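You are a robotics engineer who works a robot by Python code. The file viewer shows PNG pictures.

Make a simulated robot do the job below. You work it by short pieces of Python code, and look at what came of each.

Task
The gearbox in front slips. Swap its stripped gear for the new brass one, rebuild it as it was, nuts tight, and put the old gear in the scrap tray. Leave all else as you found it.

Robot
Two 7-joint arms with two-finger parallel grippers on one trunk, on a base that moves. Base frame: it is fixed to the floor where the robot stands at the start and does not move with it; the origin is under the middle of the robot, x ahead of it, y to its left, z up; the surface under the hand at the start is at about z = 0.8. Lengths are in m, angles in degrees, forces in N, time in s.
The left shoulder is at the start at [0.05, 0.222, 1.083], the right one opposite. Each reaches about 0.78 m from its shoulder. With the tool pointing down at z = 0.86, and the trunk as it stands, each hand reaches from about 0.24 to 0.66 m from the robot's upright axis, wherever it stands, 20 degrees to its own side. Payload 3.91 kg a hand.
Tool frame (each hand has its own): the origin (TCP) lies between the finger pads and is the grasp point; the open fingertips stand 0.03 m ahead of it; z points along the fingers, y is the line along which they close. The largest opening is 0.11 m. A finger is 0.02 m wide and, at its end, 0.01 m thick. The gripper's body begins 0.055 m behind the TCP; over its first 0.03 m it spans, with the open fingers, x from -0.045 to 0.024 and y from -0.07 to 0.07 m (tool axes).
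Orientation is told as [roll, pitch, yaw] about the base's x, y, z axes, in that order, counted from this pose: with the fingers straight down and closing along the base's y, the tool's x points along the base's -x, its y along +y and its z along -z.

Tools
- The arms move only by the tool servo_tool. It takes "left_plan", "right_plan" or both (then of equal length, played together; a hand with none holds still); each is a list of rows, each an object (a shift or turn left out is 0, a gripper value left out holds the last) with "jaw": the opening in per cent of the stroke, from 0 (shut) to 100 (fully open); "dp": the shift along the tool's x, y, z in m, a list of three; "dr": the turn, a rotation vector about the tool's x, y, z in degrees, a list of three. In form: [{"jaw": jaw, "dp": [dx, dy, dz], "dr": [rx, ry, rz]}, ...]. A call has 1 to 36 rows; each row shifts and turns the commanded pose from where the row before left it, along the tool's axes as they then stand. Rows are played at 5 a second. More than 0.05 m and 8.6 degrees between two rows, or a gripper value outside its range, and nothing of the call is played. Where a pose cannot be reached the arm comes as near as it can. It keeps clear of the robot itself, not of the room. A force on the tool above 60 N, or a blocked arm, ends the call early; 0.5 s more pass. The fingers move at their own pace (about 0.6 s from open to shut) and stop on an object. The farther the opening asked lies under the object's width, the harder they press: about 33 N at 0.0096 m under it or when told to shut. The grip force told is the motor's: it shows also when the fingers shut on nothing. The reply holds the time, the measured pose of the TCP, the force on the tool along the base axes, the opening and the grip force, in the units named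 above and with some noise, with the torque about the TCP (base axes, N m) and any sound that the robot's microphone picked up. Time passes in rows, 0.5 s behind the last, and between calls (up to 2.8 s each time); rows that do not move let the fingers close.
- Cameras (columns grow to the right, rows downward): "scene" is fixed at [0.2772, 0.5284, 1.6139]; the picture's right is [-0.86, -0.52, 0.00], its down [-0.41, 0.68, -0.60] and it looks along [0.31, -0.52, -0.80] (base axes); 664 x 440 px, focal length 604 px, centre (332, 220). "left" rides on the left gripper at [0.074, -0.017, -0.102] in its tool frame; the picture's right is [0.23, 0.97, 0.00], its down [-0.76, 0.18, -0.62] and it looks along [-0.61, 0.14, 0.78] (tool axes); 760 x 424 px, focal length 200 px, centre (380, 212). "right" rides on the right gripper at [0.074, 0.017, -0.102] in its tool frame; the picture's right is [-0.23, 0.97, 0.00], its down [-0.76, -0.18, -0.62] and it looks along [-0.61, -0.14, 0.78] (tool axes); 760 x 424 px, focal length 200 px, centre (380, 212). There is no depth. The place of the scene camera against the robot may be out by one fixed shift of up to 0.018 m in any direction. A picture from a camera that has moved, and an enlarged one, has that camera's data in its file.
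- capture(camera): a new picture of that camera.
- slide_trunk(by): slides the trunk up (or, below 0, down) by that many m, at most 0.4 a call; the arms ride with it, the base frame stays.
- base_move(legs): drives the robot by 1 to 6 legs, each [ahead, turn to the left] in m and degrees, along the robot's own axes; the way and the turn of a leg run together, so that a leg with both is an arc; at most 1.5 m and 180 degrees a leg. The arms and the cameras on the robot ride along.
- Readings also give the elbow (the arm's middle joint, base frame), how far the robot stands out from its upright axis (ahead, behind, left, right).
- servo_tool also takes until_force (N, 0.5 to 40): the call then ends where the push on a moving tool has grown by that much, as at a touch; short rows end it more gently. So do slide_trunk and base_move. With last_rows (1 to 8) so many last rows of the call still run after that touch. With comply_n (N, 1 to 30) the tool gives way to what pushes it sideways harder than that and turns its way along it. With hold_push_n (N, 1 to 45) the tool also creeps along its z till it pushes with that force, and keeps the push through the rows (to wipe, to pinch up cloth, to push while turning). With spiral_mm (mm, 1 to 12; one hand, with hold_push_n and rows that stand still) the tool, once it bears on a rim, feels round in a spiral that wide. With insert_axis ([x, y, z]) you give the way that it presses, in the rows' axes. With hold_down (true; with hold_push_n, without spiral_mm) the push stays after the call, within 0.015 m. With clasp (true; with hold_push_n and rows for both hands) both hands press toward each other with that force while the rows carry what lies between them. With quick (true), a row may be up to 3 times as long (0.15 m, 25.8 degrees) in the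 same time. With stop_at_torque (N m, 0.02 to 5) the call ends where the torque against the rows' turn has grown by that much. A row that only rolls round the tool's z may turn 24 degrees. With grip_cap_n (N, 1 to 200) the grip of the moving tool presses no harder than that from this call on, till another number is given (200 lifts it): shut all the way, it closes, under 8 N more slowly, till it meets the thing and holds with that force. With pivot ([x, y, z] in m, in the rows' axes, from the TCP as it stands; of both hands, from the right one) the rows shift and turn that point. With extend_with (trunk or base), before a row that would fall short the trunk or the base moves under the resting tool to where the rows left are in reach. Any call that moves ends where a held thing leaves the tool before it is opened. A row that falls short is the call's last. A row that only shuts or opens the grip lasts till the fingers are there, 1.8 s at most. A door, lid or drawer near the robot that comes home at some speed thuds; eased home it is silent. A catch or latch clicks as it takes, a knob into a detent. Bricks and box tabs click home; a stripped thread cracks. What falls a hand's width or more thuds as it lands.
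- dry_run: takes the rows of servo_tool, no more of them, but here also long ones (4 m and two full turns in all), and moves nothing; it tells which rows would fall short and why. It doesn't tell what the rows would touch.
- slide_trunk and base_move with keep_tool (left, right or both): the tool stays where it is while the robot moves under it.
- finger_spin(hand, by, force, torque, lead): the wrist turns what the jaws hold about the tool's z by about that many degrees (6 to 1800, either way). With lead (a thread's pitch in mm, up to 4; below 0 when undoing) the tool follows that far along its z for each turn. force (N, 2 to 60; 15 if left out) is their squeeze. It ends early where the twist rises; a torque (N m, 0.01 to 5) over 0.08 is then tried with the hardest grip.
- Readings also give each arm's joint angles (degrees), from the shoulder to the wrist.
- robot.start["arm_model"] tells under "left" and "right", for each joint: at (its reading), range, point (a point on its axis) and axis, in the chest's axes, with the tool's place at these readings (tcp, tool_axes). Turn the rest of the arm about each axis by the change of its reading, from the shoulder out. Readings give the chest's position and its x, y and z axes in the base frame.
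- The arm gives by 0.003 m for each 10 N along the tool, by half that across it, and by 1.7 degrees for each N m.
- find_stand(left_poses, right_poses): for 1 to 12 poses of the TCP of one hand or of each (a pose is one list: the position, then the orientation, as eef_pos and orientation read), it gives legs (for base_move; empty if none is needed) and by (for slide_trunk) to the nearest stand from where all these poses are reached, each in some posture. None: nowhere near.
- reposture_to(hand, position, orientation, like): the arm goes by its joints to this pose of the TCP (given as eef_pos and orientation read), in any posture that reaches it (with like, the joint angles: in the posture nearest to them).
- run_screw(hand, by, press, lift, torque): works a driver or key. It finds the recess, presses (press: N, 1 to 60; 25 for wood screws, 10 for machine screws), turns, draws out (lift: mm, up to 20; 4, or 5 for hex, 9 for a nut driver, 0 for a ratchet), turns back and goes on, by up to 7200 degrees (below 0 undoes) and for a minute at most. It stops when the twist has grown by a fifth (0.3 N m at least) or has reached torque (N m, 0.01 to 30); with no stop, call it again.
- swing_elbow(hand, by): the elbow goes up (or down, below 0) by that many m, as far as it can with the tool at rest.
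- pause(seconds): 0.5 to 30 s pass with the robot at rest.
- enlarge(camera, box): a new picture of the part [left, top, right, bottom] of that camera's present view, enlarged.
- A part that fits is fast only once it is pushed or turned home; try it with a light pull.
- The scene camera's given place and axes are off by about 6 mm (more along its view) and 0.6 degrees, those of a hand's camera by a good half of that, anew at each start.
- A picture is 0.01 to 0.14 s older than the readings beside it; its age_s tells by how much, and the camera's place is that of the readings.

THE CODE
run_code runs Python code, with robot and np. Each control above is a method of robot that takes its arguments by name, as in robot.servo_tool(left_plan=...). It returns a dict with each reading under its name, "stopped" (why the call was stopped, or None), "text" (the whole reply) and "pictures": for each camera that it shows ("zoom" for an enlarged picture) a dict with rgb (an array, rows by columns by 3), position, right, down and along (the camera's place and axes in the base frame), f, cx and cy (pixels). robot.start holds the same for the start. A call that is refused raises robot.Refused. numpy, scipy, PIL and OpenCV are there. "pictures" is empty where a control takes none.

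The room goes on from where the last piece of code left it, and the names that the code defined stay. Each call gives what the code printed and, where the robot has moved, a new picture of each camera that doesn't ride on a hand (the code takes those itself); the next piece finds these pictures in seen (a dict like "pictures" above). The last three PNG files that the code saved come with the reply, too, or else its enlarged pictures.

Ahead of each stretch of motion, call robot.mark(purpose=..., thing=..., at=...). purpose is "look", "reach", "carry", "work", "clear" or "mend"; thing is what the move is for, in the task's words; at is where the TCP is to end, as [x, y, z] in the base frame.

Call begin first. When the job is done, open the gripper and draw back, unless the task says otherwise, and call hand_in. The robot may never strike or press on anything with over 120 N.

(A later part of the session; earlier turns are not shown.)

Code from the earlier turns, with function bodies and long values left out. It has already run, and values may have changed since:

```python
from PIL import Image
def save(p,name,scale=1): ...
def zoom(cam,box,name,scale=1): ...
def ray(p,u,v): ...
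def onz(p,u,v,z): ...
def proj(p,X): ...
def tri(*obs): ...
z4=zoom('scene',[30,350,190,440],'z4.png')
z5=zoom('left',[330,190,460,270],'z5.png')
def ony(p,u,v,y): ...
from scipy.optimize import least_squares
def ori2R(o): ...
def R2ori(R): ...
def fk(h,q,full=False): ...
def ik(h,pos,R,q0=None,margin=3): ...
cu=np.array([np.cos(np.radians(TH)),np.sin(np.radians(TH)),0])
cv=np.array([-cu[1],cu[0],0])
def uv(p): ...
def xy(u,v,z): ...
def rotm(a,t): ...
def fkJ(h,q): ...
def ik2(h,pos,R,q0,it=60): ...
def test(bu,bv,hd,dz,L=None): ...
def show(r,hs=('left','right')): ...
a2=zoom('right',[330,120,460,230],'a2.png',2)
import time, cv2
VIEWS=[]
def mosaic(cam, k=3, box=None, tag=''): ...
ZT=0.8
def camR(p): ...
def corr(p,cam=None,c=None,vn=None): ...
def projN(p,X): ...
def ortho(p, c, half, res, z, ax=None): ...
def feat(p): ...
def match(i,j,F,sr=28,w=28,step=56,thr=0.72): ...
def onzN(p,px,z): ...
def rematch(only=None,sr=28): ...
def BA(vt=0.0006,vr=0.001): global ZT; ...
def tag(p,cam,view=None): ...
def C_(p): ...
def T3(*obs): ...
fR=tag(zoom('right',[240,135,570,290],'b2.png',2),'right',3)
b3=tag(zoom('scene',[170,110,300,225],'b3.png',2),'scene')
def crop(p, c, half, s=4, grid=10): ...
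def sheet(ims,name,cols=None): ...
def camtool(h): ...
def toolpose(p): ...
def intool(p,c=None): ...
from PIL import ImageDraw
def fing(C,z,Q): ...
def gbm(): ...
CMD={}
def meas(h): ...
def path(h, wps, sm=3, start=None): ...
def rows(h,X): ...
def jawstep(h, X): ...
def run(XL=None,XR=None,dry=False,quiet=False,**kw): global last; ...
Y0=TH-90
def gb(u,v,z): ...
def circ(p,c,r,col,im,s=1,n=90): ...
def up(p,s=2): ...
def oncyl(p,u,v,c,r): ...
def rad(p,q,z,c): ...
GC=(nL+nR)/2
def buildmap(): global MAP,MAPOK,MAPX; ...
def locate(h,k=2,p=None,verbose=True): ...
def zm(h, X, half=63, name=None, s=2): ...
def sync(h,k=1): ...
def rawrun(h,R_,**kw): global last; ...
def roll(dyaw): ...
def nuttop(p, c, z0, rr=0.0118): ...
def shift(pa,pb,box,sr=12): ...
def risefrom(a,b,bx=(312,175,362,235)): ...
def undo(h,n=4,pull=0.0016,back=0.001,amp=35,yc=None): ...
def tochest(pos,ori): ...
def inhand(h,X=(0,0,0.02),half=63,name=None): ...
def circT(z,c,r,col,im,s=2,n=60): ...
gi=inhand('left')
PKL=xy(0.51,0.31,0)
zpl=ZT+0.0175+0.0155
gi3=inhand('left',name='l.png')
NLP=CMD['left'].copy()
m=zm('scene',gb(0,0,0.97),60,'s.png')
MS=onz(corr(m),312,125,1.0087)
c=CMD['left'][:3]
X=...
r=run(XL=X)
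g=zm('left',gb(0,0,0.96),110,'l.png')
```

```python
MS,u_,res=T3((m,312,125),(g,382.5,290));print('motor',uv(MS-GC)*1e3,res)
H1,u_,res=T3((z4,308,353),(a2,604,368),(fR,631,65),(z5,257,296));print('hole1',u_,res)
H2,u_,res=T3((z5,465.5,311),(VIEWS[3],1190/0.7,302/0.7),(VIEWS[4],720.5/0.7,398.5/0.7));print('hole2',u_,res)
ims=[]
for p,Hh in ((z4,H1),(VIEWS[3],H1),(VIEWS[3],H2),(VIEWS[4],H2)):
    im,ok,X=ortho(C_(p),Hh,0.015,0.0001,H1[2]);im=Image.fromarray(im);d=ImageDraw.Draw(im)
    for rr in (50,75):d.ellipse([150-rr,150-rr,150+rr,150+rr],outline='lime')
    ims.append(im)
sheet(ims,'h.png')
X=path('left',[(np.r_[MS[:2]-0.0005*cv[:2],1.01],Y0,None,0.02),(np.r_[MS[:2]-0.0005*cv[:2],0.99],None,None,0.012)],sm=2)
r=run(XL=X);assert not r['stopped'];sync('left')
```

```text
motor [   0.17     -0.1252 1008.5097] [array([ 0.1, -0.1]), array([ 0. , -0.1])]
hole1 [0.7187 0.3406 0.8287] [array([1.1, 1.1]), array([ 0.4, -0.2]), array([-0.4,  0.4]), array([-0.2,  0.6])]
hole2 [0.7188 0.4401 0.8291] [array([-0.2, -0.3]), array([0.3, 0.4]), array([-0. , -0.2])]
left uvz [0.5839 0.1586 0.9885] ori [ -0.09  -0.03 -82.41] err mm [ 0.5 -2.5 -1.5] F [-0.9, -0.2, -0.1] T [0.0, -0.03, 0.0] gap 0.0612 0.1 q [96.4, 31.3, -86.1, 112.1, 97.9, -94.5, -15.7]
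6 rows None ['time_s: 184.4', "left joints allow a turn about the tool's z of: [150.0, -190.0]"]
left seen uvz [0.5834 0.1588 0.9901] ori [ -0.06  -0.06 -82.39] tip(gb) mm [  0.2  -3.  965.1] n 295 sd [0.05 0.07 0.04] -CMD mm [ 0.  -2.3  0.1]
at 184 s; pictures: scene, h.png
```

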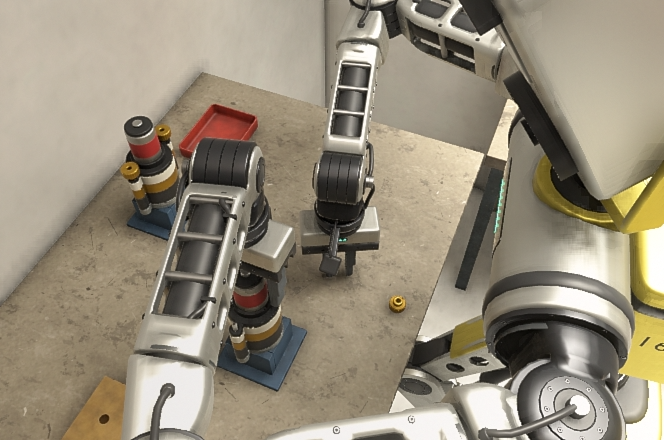

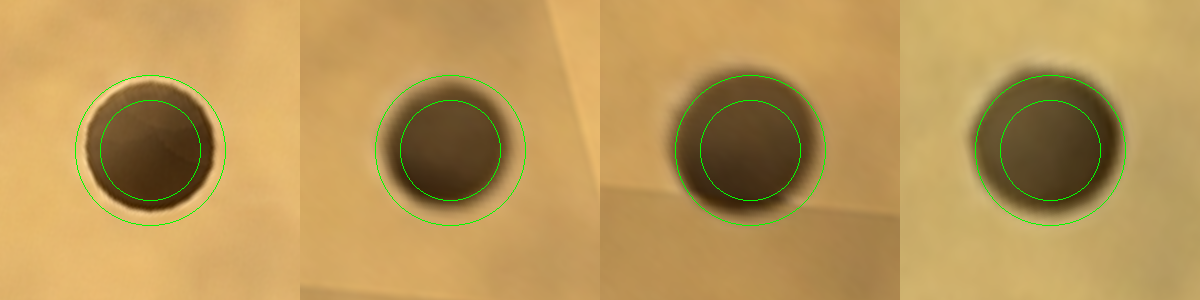

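```python
SEEN={}
def look(h,blend=0.0,k=1):
    SEEN[h]=locate(h,k);CMD[h]=CMD[h]+blend*(SEEN[h]-CMD[h]);return SEEN[h]
X=path('left',[(np.r_[MS[:2],0.99],Y0,None,0.003)],sm=1)
X=np.vstack([X,X[-1:],X[-1:]]);X[-1,6]=0
r=run(XL=X);assert not r['stopped'];MG=look('left').copy()
robot.mark(purpose='carry',thing='motor',at=[float(H1[0]),float(H1[1]),0.885])
r=rawrun('left',[{'dp':[0,0,-0.002]}]*4+[{},{}],until_force=15);CMD['left'][2]+=0.008
look('left',1.0 if r['stopped'] else 0)
zm('scene',gb(0,0,0.93),60,'s.png');zm('left',gb(0,0,0.95),110,'l.png');zm('right',gb(0,0,0.90),110,'r.png');
```

```text
left uvz [0.584  0.1615 0.9889] ori [ -0.07  -0.08 -81.85] err mm [ 0.5 -0.1 -1.1] F [0.2, -0.8, 0.0] T [0.01, -0.05, 0.05] gap 0.0417 32.7 q [96.4, 32.0, -86.0, 112.4, 97.8, -94.6, -15.6]
3 rows None ['time_s: 185.8', "left joints allow a turn about the tool's z of: [150.0, -190.0]"]
left seen uvz [0.5835 0.1625 0.9901] ori [  0.03  -0.11 -81.9 ] tip(gb) mm [  0.3   0.7 965.1] n 305 sd [0.05 0.07 0.04] -CMD mm [0.1 0.9 0.1]
left 6 rows None F [0.3, 0.2, -4.0] mean [-0.39, -0.33, -4.15] T [-0.02, 0.01, 0.02] gap 0.0417 32.8 ori [0.0, -0.2, -81.8] ['time_s: 187.3']
left seen uvz [0.5836 0.1627 0.9985] ori [ -0.02  -0.12 -81.92] tip(gb) mm [  0.3   1.  973.5] n 313 sd [0.05 0.07 0.04] -CMD mm [0.1 1.1 0.5]
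at 187 s; pictures: scene, s.png, l.png, r.png
```

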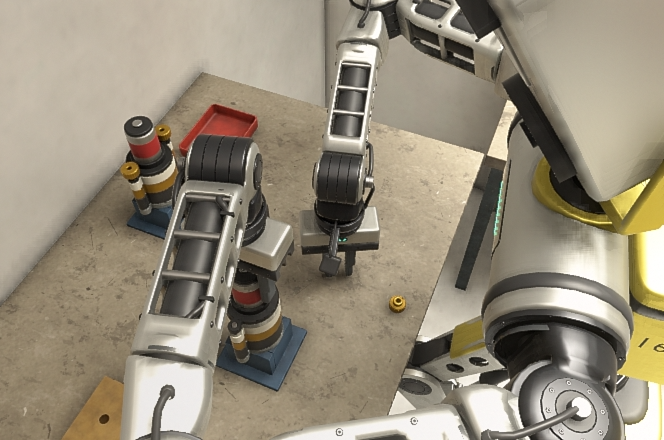

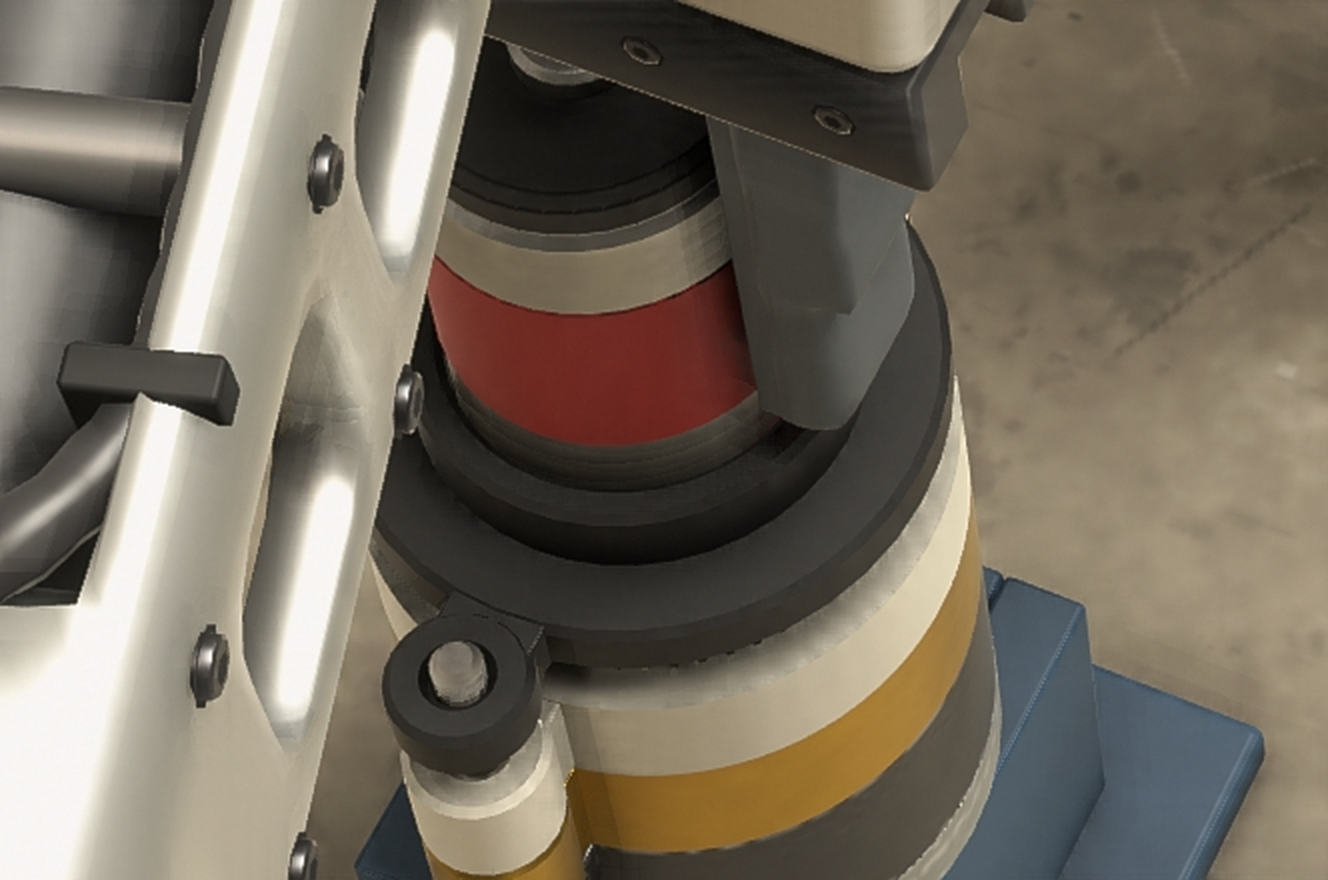

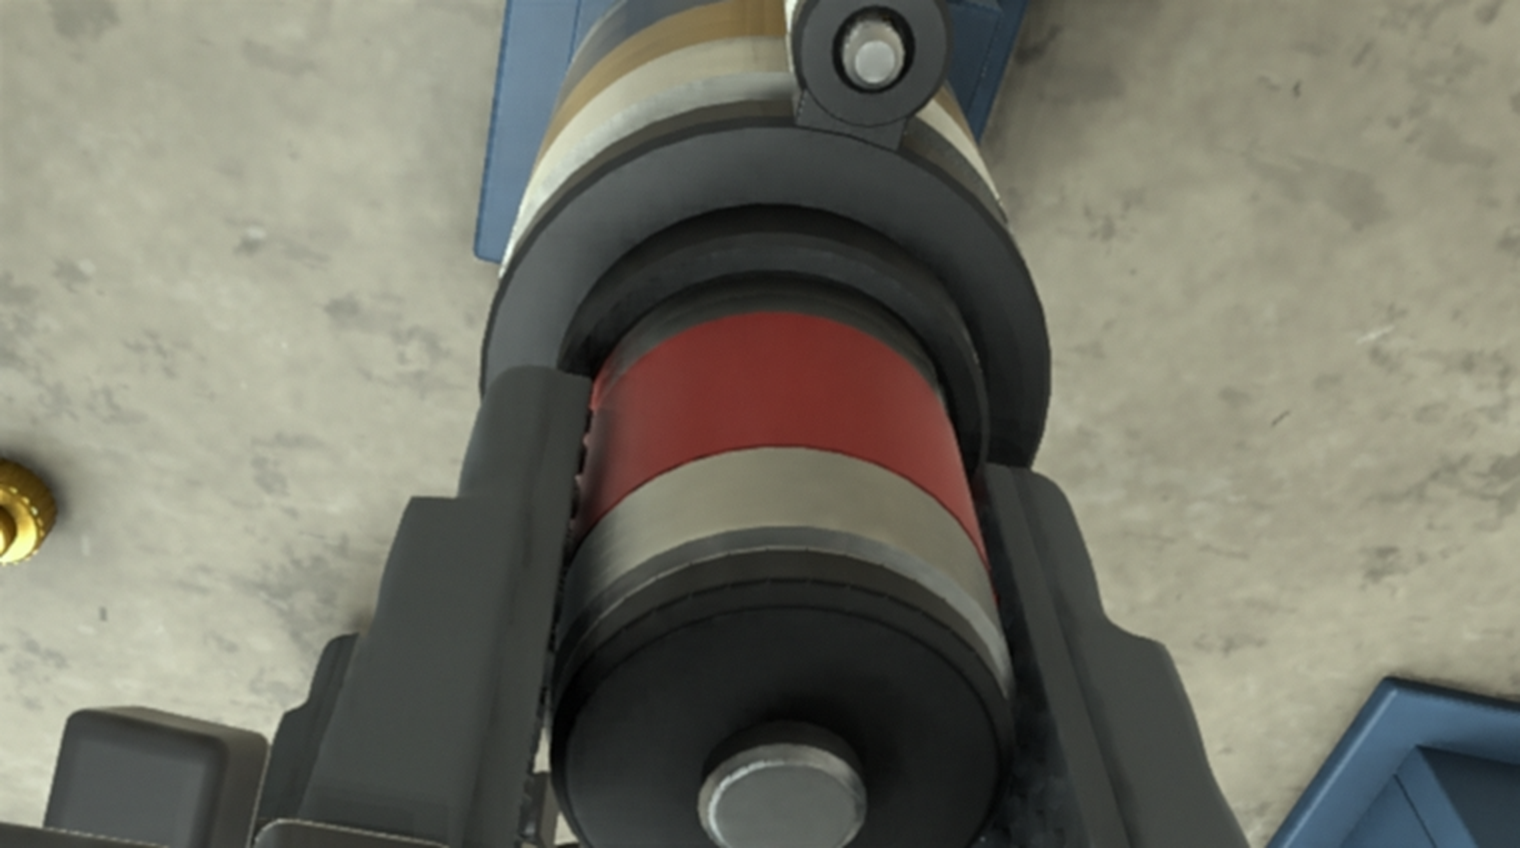

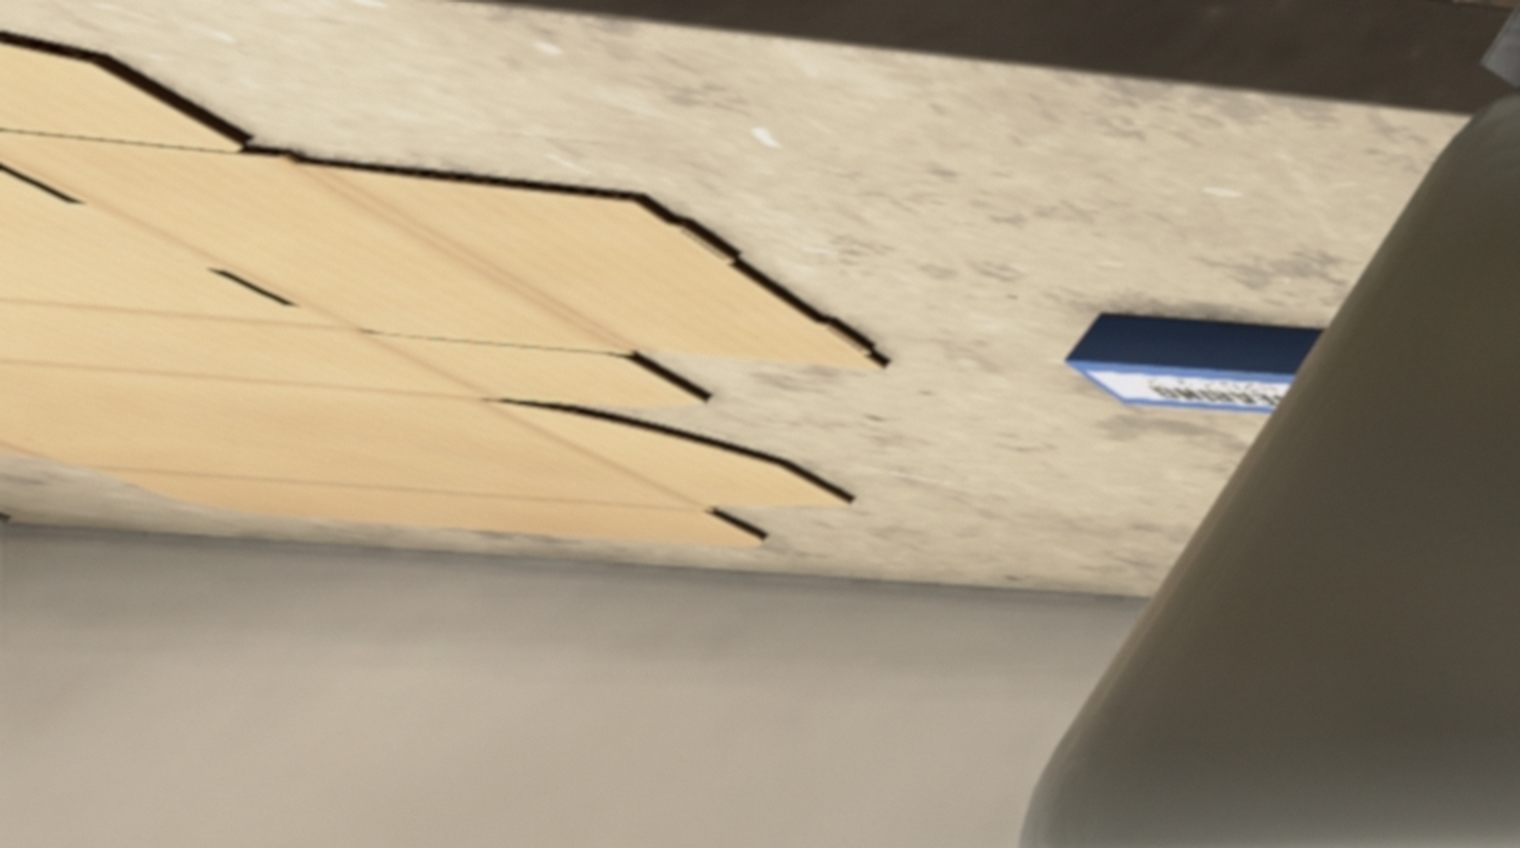

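```python
c=CMD['left'][:3]
X=path('left',[(c+[0,0,0.016],None,None,0.004),(c+[0,0,0.055],None,None,0.012)],sm=2)
r=run(XL=X);assert not r['stopped'];look('left')
i1=zm('scene',gb(0,0,0.94),60,'s.png');i2=zm('left',gb(0,0,0.93),63,'l.png')
```

```text
left uvz [0.5846 0.1617 1.0522] ori [ -0.04  -0.06 -81.91] err mm [ 1.2  0.2 -0.8] F [0.7, 0.5, -4.3] T [0.01, -0.03, 0.0] gap 0.0417 33.3 q [103.5, 30.8, -81.7, 108.3, 106.1, -100.4, -16.7]
9 rows None ['time_s: 189.4', "left joints allow a turn about the tool's z of: [150.0, -220.0]"]
left seen uvz [0.584  0.1628 1.0535] ori [  0.02  -0.11 -81.87] tip(gb) mm [   0.8    1.  1028.5] n 321 sd [0.07 0.09 0.05] -CMD mm [0.6 1.2 0.5]
at 189 s; pictures: scene, s.png, l.png
```

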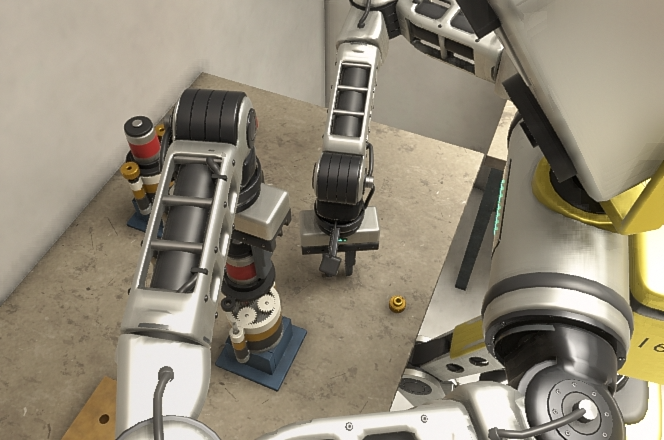

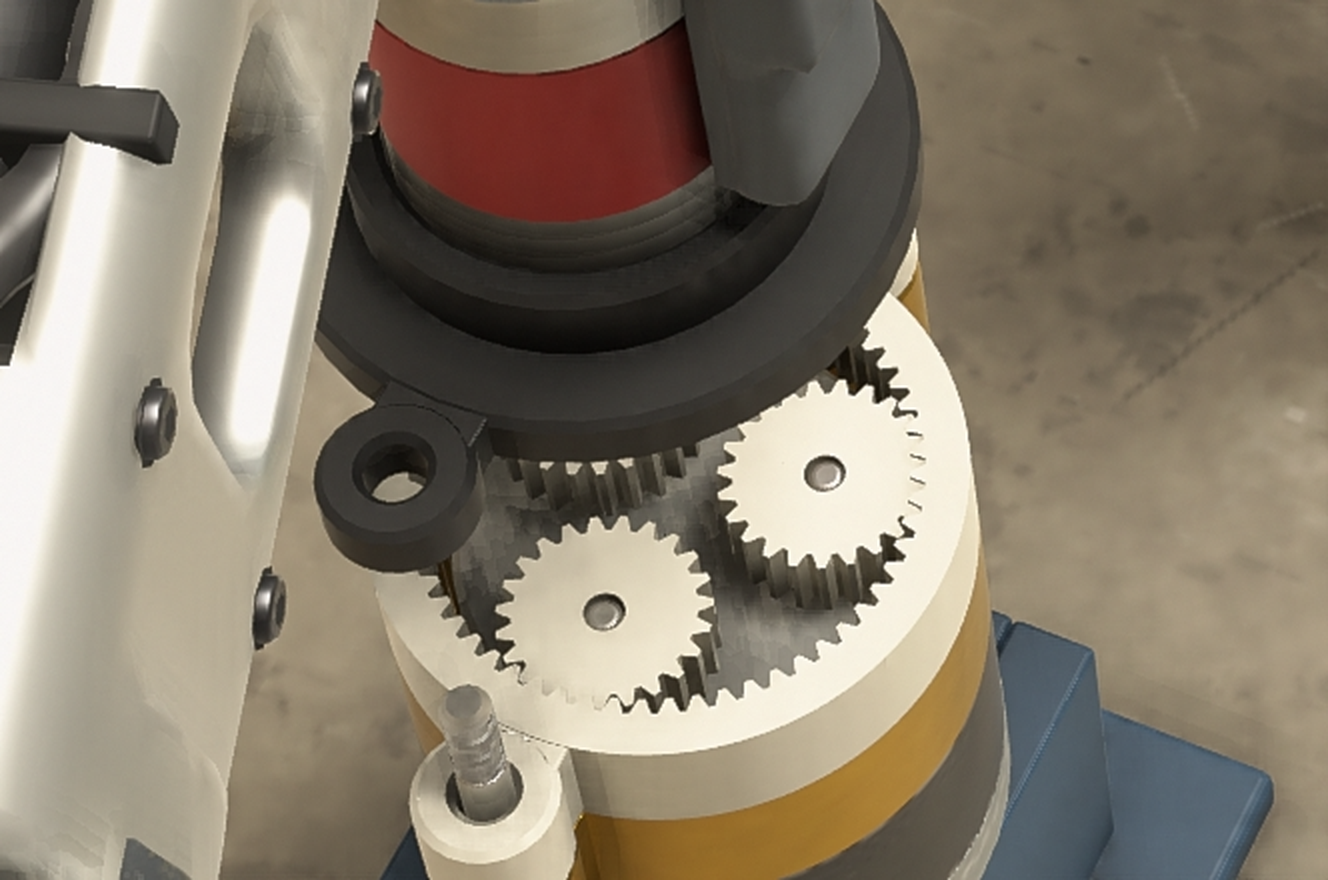

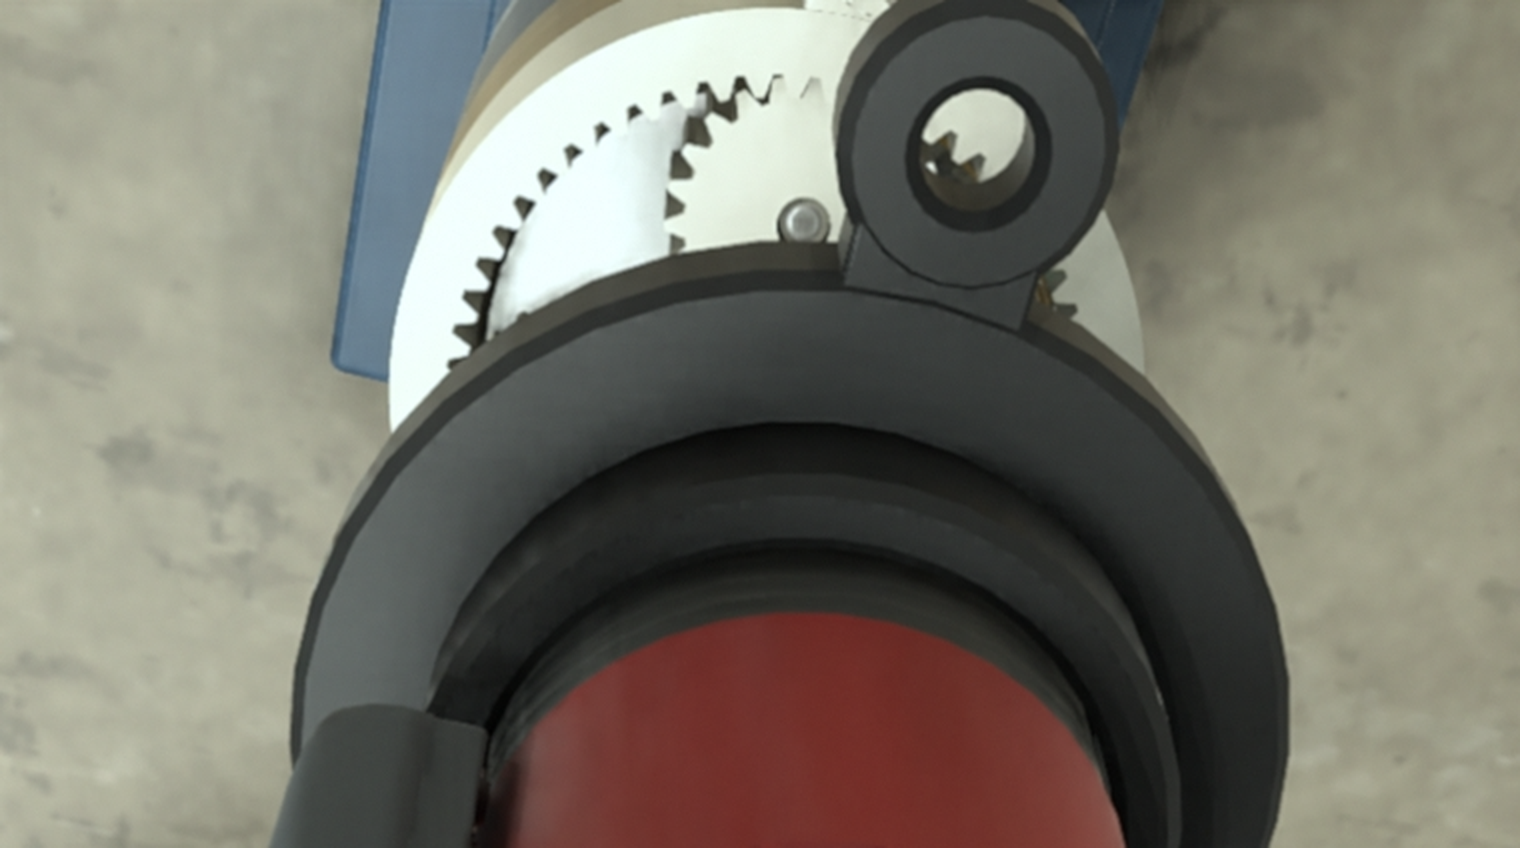

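```python
Pa,_,res=T3((i1,302,305.5),(i2,402,110.5));print('pin a',uv(Pa-GC)*1e3,res)
Pb=onz(corr(i1),412,236.5,Pa[2]);print('pin b',uv(Pb-GC)*1e3,np.linalg.norm(Pa-Pb)/np.sqrt(3))
def top(p,c,z,half=0.055,res=0.000125,rings=(),pts=()):
    im,ok,X=ortho(C_(p),c,half,res,z);im=Image.fromarray(im);d=ImageDraw.Draw(im);n=im.width/2;m_=im.height/2
    for rr in rings:d.ellipse([n-rr/res,m_-rr/res,n+rr/res,m_+rr/res],outline='lime')
    for a in np.arange(-0.05,0.0501,0.01):
        d.line([(n-a/res,0),(n-a/res,6)],fill='red');d.text((n-a/res-8,8),'%d'%round(a*1e3),fill='red')
        d.line([(0,m_-a/res),(6,m_-a/res)],fill='red');d.text((8,m_-a/res-5),'%d'%round(a*1e3),fill='red')
    for q in pts:
        e=uv(np.array(q)-np.array(c));x,y=n-e[1]/res,m_-e[0]/res;d.line([(x-5,y),(x+5,y)],fill='lime');d.line([(x,y-5),(x,y+5)],fill='lime')
    return im
top(i1,GC,0.9325,rings=(0.035,0.03)).save('t.png')
NG,u_,res=T3((b3,757/2,458/2),(fR,258/2,287/2));print('new gear',u_,res)
ng=zm('scene',NG,30);top(ng,NG,NG[2],0.015,0.00004,rings=(0.011,0.01)).save('t2.png')
```

```text
pin a [ -0.9496  18.8538 932.1505] [array([-0.7,  0.4]), array([-0.8,  0.8])]
pin b [-16.1022  -6.9882 932.1505] 0.01729558245096075
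new gear [ 0.759  -0.1309  0.8121] [array([0.2, 0.2]), array([0. , 0.1])]
at 189 s; pictures: t.png, t2.png
```

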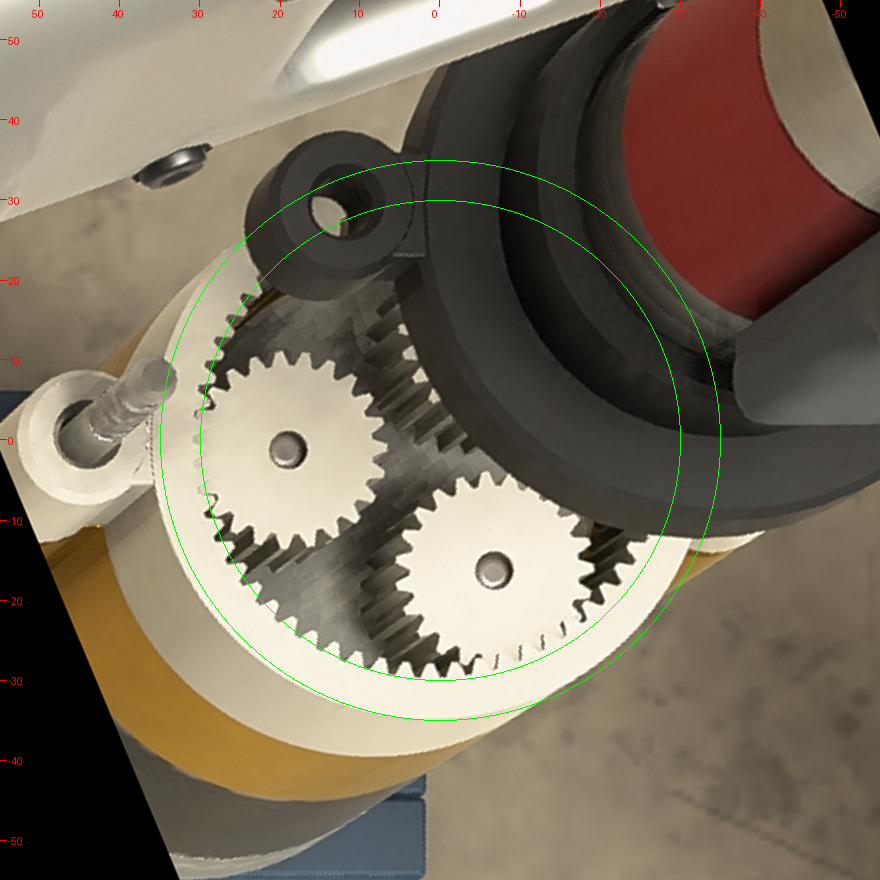

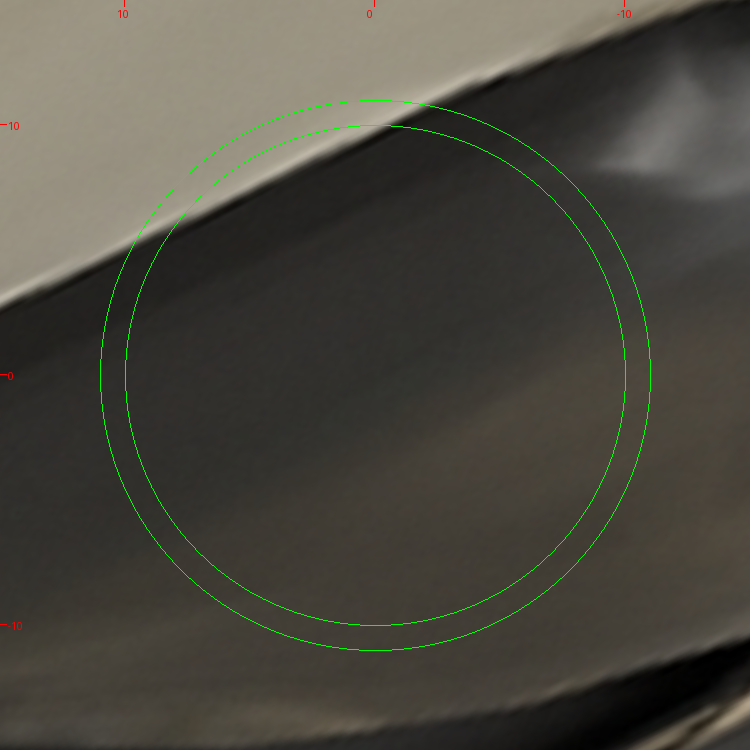

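```python
mi=inhand('left',(0.01,0,0.02),150)
def topT(z,zt,half=0.055,res=0.000125,rings=(),c=(0,0)):
    # view along the tool's z at depth zt; picture up = tool +x, right = tool +y
    n=int(round(2*half/res));A=half-(np.arange(n)+.5)*res
    X=np.stack(np.broadcast_arrays(c[0]+A[:,None],c[1]-A[None,:],zt+0*A[:,None]),-1)
    px,a=projN(intool(z),X);px=(px-.5).astype(np.float32)
    im=Image.fromarray(cv2.remap(np.asarray(z['rgb']),px[...,0],px[...,1],cv2.INTER_CUBIC));d=ImageDraw.Draw(im);n/=2
    for g_ in rings:
        rr,x,y=g_ if isinstance(g_,tuple) else (g_,0,0)
        x,y=n+(y-c[1])/res,n-(x-c[0])/res;d.ellipse([x-rr/res,y-rr/res,x+rr/res,y+rr/res],outline='lime')
    return im
def fitcirc(p,c,z,r,arc=None,w=0.001,frame='w',fixr=False,pol=0,verbose=True):
    # fits a circle to the strongest edge near radius r; frame 'w' uses u,v; 't' the tool's x,y
    q=C_(p) if frame=='w' else intool(p);e1,e2=(cu,cv) if frame=='w' else (np.array([1.,0,0]),np.array([0,1.,0]))
    G=cv2.GaussianBlur(np.asarray(p['rgb']).astype(np.float32),(0,0),0.8);c=np.array([c[0],c[1],z])
    t=np.radians(np.concatenate([np.arange(a,b,2.) for a,b in (arc or [(0,360)])]));D=np.cos(t)[:,None]*e1+np.sin(t)[:,None]*e2
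    for it in range(3):
        rr=r+np.linspace(-w,w,41);X=c+rr[None,:,None]*D[:,None,:];px,_=projN(q,X);px=(px-.5).astype(np.float32)
        I=cv2.remap(G,px[...,0],px[...,1],cv2.INTER_LINEAR,borderMode=cv2.BORDER_REPLICATE);g_=np.gradient(I,axis=1)
        E=np.linalg.norm(g_,axis=2) if pol==0 else pol*g_.mean(2)
        k=E.argmax(1);rho=rr[k]
        f=lambda x:(rho-(r if fixr else x[2])-x[0]*np.cos(t)-x[1]*np.sin(t))/0.00005
        s=least_squares(f,[0,0,r],loss='cauchy',x_scale=1e-4);c=c+s.x[0]*e1+s.x[1]*e2
        if not fixr:r=s.x[2]
        w=max(w*0.6,0.0003)
    if verbose:print('circle',np.round((uv(c-GC) if frame=='w' else c)*1e3,2),'r',round(r*1e3,2),'inl',np.mean(np.abs(s.fun)<2).round(2))
    return c,r
topT(mi,0.0506,rings=(0.035,(0.0045,0.043,0))).save('t.png')
fitcirc(i2,(0.0425,0),0.0506,0.0046,frame='t');fitcirc(i2,(0.0425,0),0.0506,0.0076,frame='t',w=0.0006)
fitcirc(mi,(-0.001,0),-0.0185,0.006,frame='t',arc=[(-100,100)])
fitcirc(i2,(-0.001,0),0.0576,0.035,frame='t',arc=[(-70,-15),(20,90)])
top(b3,NG,NG[2],0.015,0.00004,rings=(0.011,0.01)).save('t2.png')
```

```text
circle [42.08  0.67 50.6 ] r 3.91 inl 0.55
circle [42.6   0.42 50.6 ] r 7.96 inl 0.45
circle [ -2.72   0.6  -18.5 ] r 6.9 inl 0.32
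circle [-0.82  0.38 57.6 ] r 35.15 inl 0.59
at 189 s; pictures: t.png, t2.png
```

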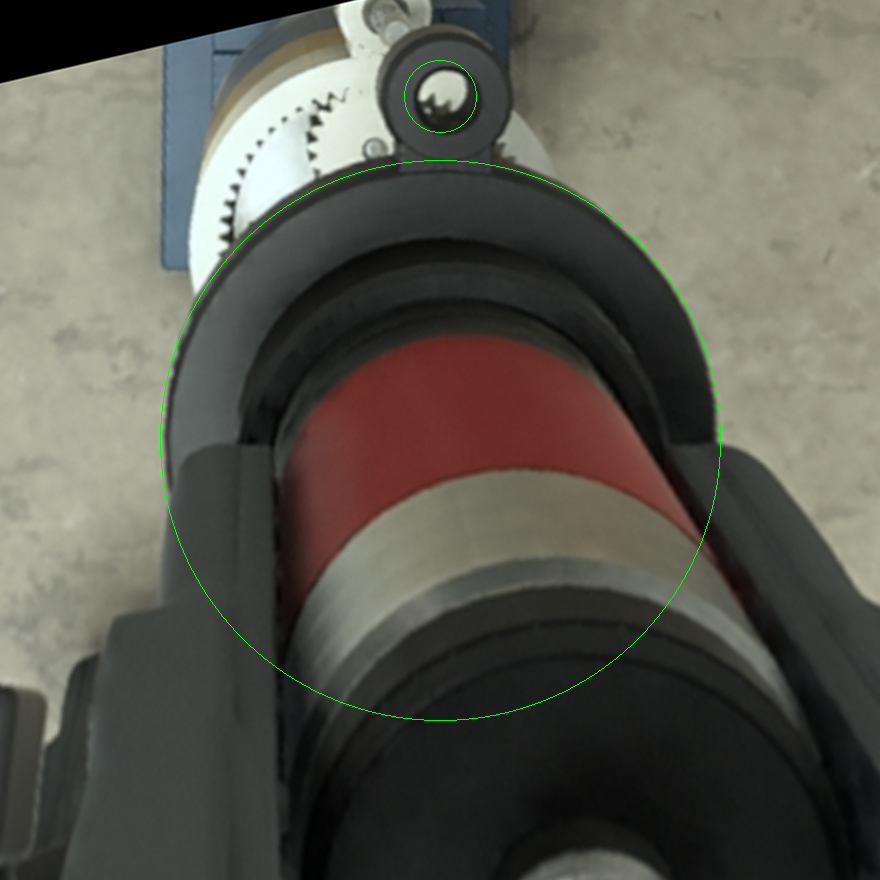

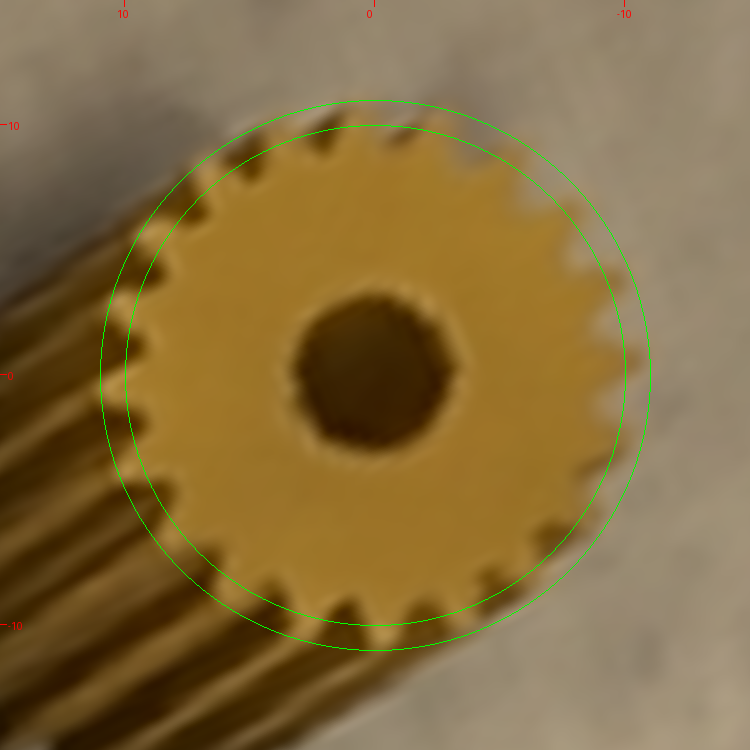

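```python
H2=xy(0.7193,0.4403,0.8289);H1=xy(0.7191,0.3406,0.8289)
MOFF=np.array([-0.0006,0.0004,0])
def tcpfor(target,off,yaw,z):
    p=np.array(target,float)-ori2R([0,0,yaw])@np.array(off);p[2]=z;return p
robot.mark(purpose='carry',thing='motor',at=[float(H2[0]),float(H2[1]),0.8865])
X=path('left',[(xy(0.63,0.27,1.055),Y0,None,0.025),(xy(0.71,0.42,0.97),None,None,0.028),(tcpfor(H2,MOFF,Y0,0.935),None,None,0.02),(tcpfor(H2,MOFF,Y0,0.908),None,None,0.01)])
run(XL=X,dry=True)
r=run(XL=X);assert not r['stopped'];look('left')
mi2=inhand('left',(0.01,0,0.02),150);print(shift(mi,mi2,(300,120,460,300)))
save(mi2,'l.png',2)
st1=zm('scene',gb(0,0,0.93),55,'s.png');top(st1,GC,0.9322,rings=()).save('t.png')
```

```text
19 rows: every row is in reach
left uvz [0.7188 0.4398 0.9062] ori [ -0.05  -0.11 -81.94] err mm [-0.1 -1.1 -1.8] F [0.2, 0.8, -5.3] T [0.03, 0.01, -0.02] gap 0.0417 33.1 q [86.1, 47.1, -88.5, 67.6, 88.2, -87.6, -76.0]
19 rows None ['time_s: 193.7', "left joints allow a turn about the tool's z of: [90.0, -240.0]"]
left seen uvz [0.7183 0.4415 0.9078] ori [ -0.01  -0.1  -81.9 ] tip(gb) mm [135.1 279.8 882.8] n 238 sd [0.06 0.04 0.03] -CMD mm [-0.6  0.6 -0.2]
[0.18 0.33 0.96]
at 194 s; pictures: scene, l.png, s.png, t.png
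```

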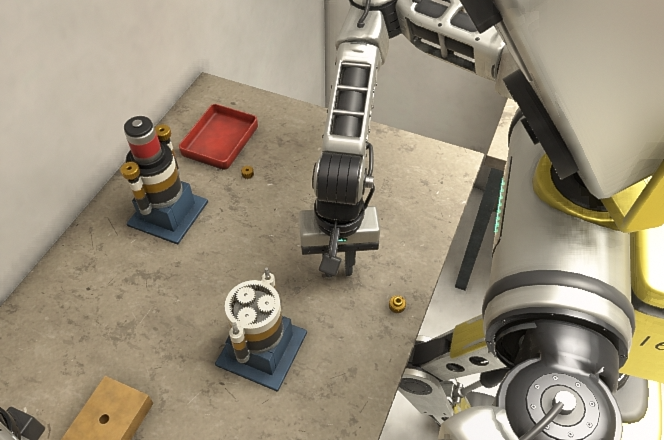

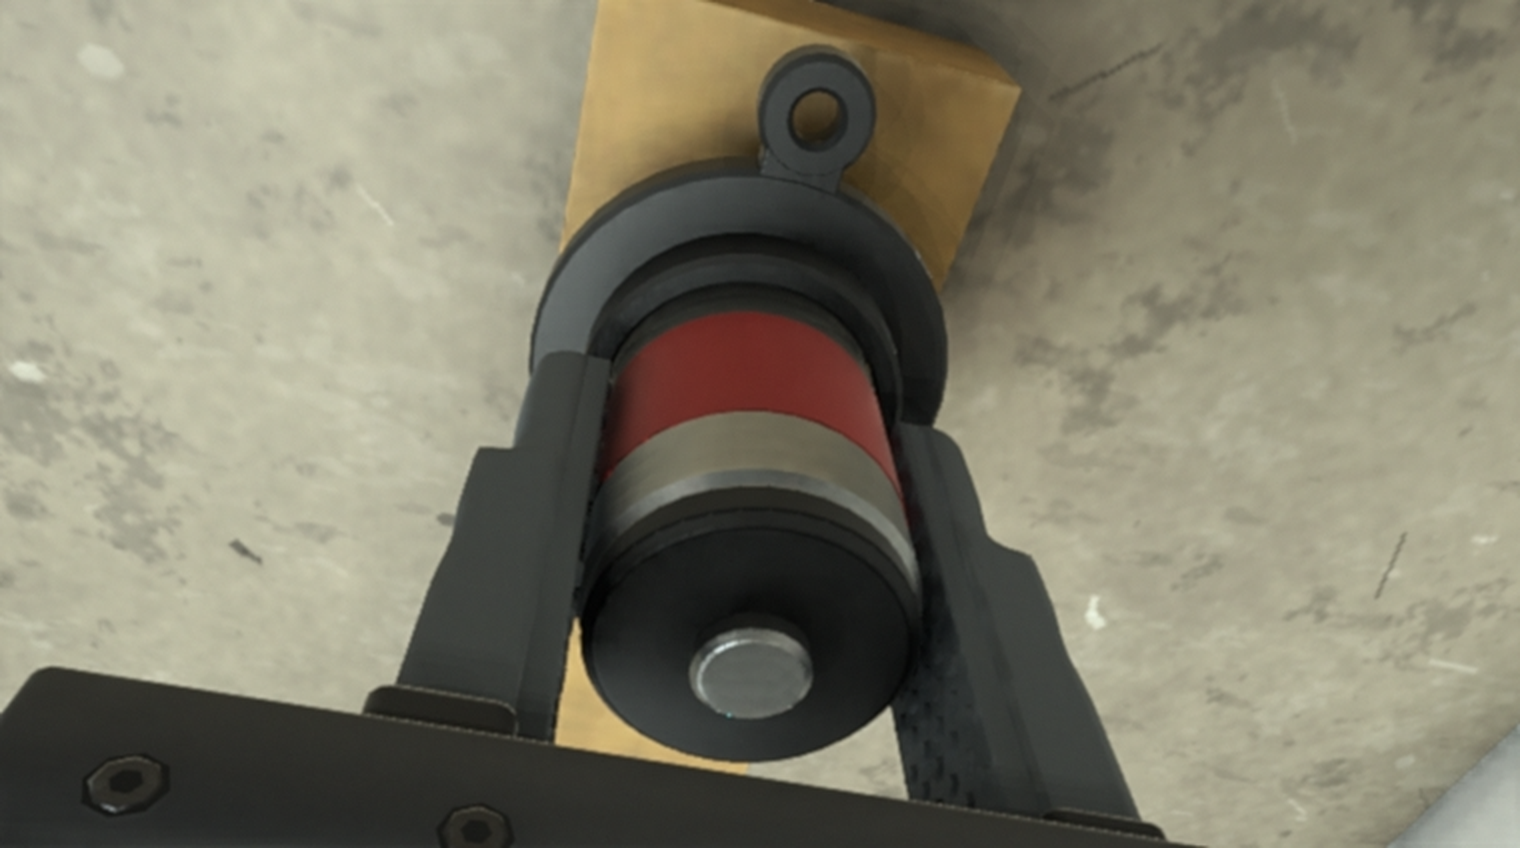

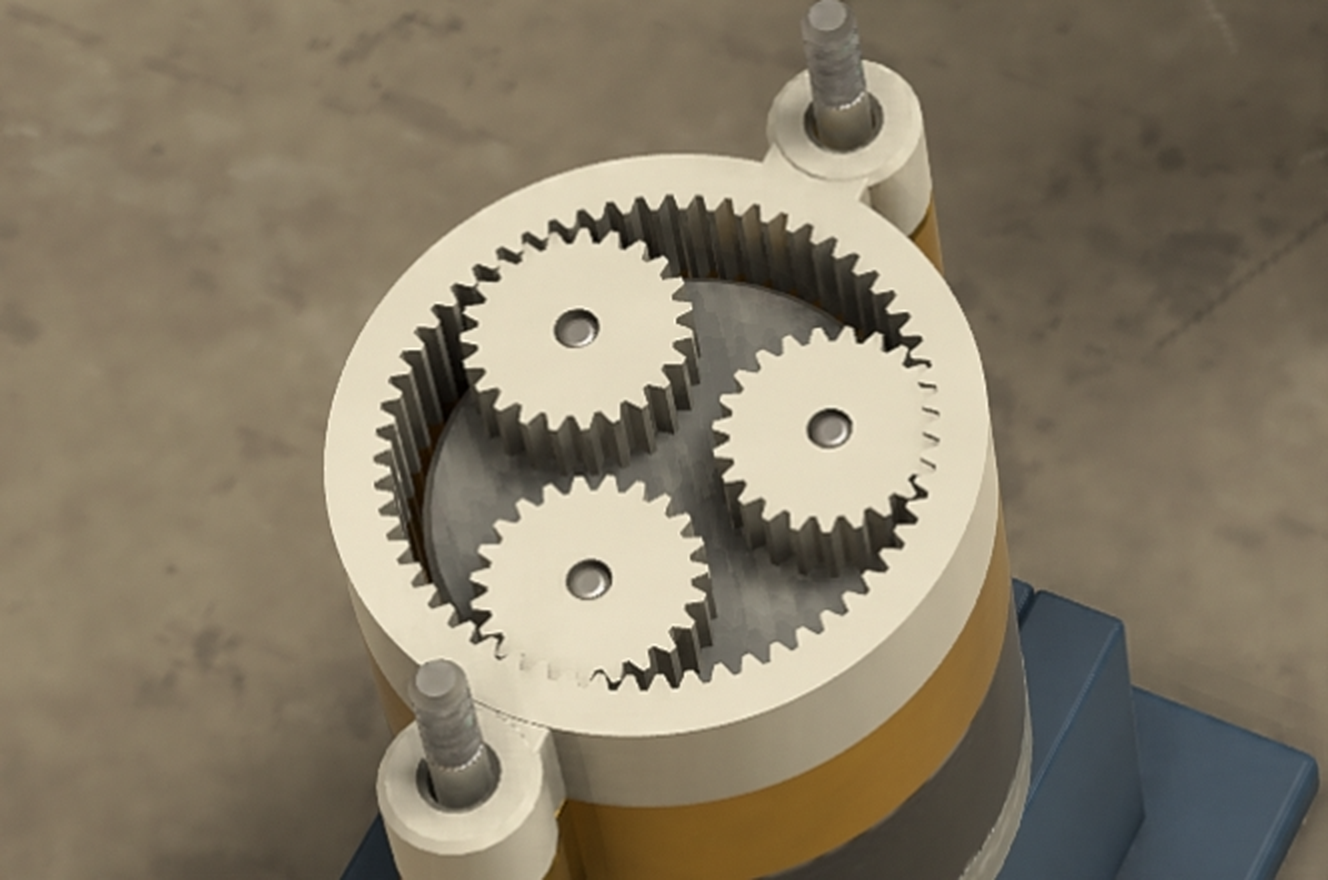

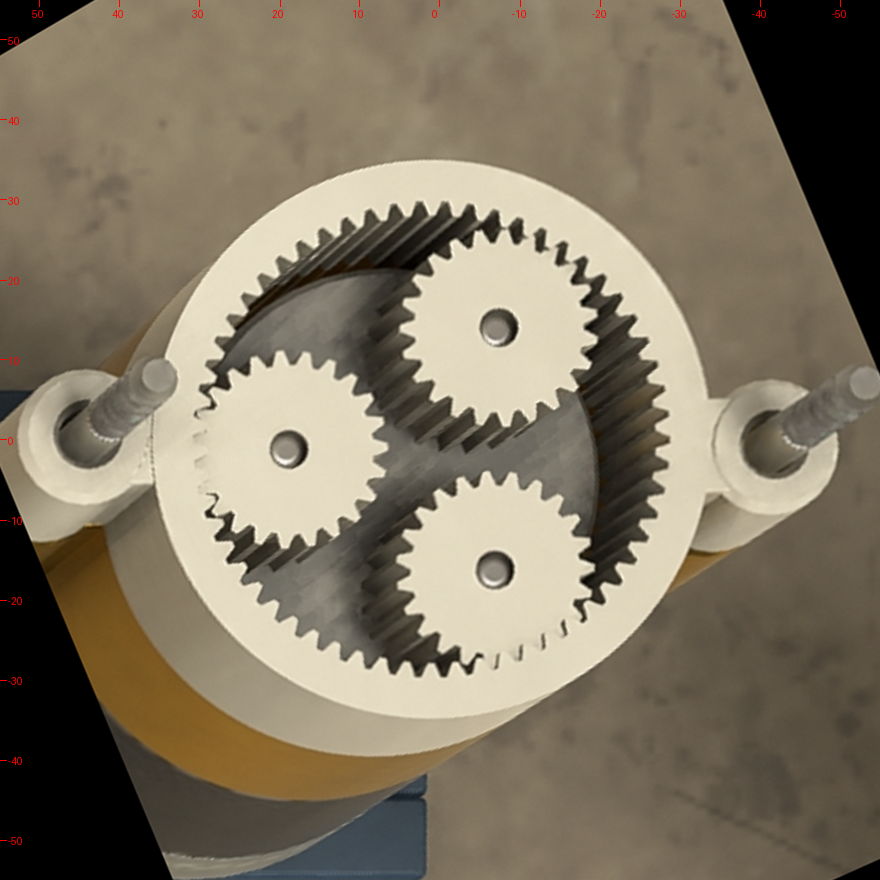

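```python
def aim(h,target):
    # the commanded point that should bring the seen pose to target
    return np.array(target)+(CMD[h][:3]-SEEN[h][:3])*np.array([1,1,1])
T=tcpfor(H2,MOFF,-81.9,0.883)
X=path('left',[(aim('left',np.r_[T[:2],0.903]),None,None,0.004),(aim('left',T),None,None,0.0025)],sm=1)
r=run(XL=X,until_force=5);look('left',1.0)
mi3=inhand('left',(0.01,0,0.02),150,'l.png');print(shift(mi,mi3,(300,120,460,300)))
```

```text
left uvz [0.7188 0.4406 0.8862] ori [  0.02   0.02 -81.81] err mm [-0.7  0.3  3. ] F [0.2, -0.9, -2.4] T [0.03, -0.02, 0.0] gap 0.0417 32.7 q [83.7, 46.7, -88.5, 67.1, 87.3, -85.4, -76.2]
10 rows stopped in row 10 (left hand): the force on the tool changed by as much as was asked; the commanded pose now lies on the row's line, as far along as the tool got ['time_s: 196.3', "left joints allow a turn about the tool's z of: [90.0, -250.0]", "stopped in row 10 (left hand): the force on the tool changed by as much as was asked; the commanded pose now lies on the row's line, as far along as the tool got"]
left seen uvz [0.7185 0.441  0.8875] ori [  0.04  -0.1  -81.9 ] tip(gb) mm [135.3 279.2 862.5] n 221 sd [0.06 0.03 0.03] -CMD mm [-0.2  0.4  1.4]
[0.14 0.25 0.94]
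at 196 s; pictures: scene, l.png
```

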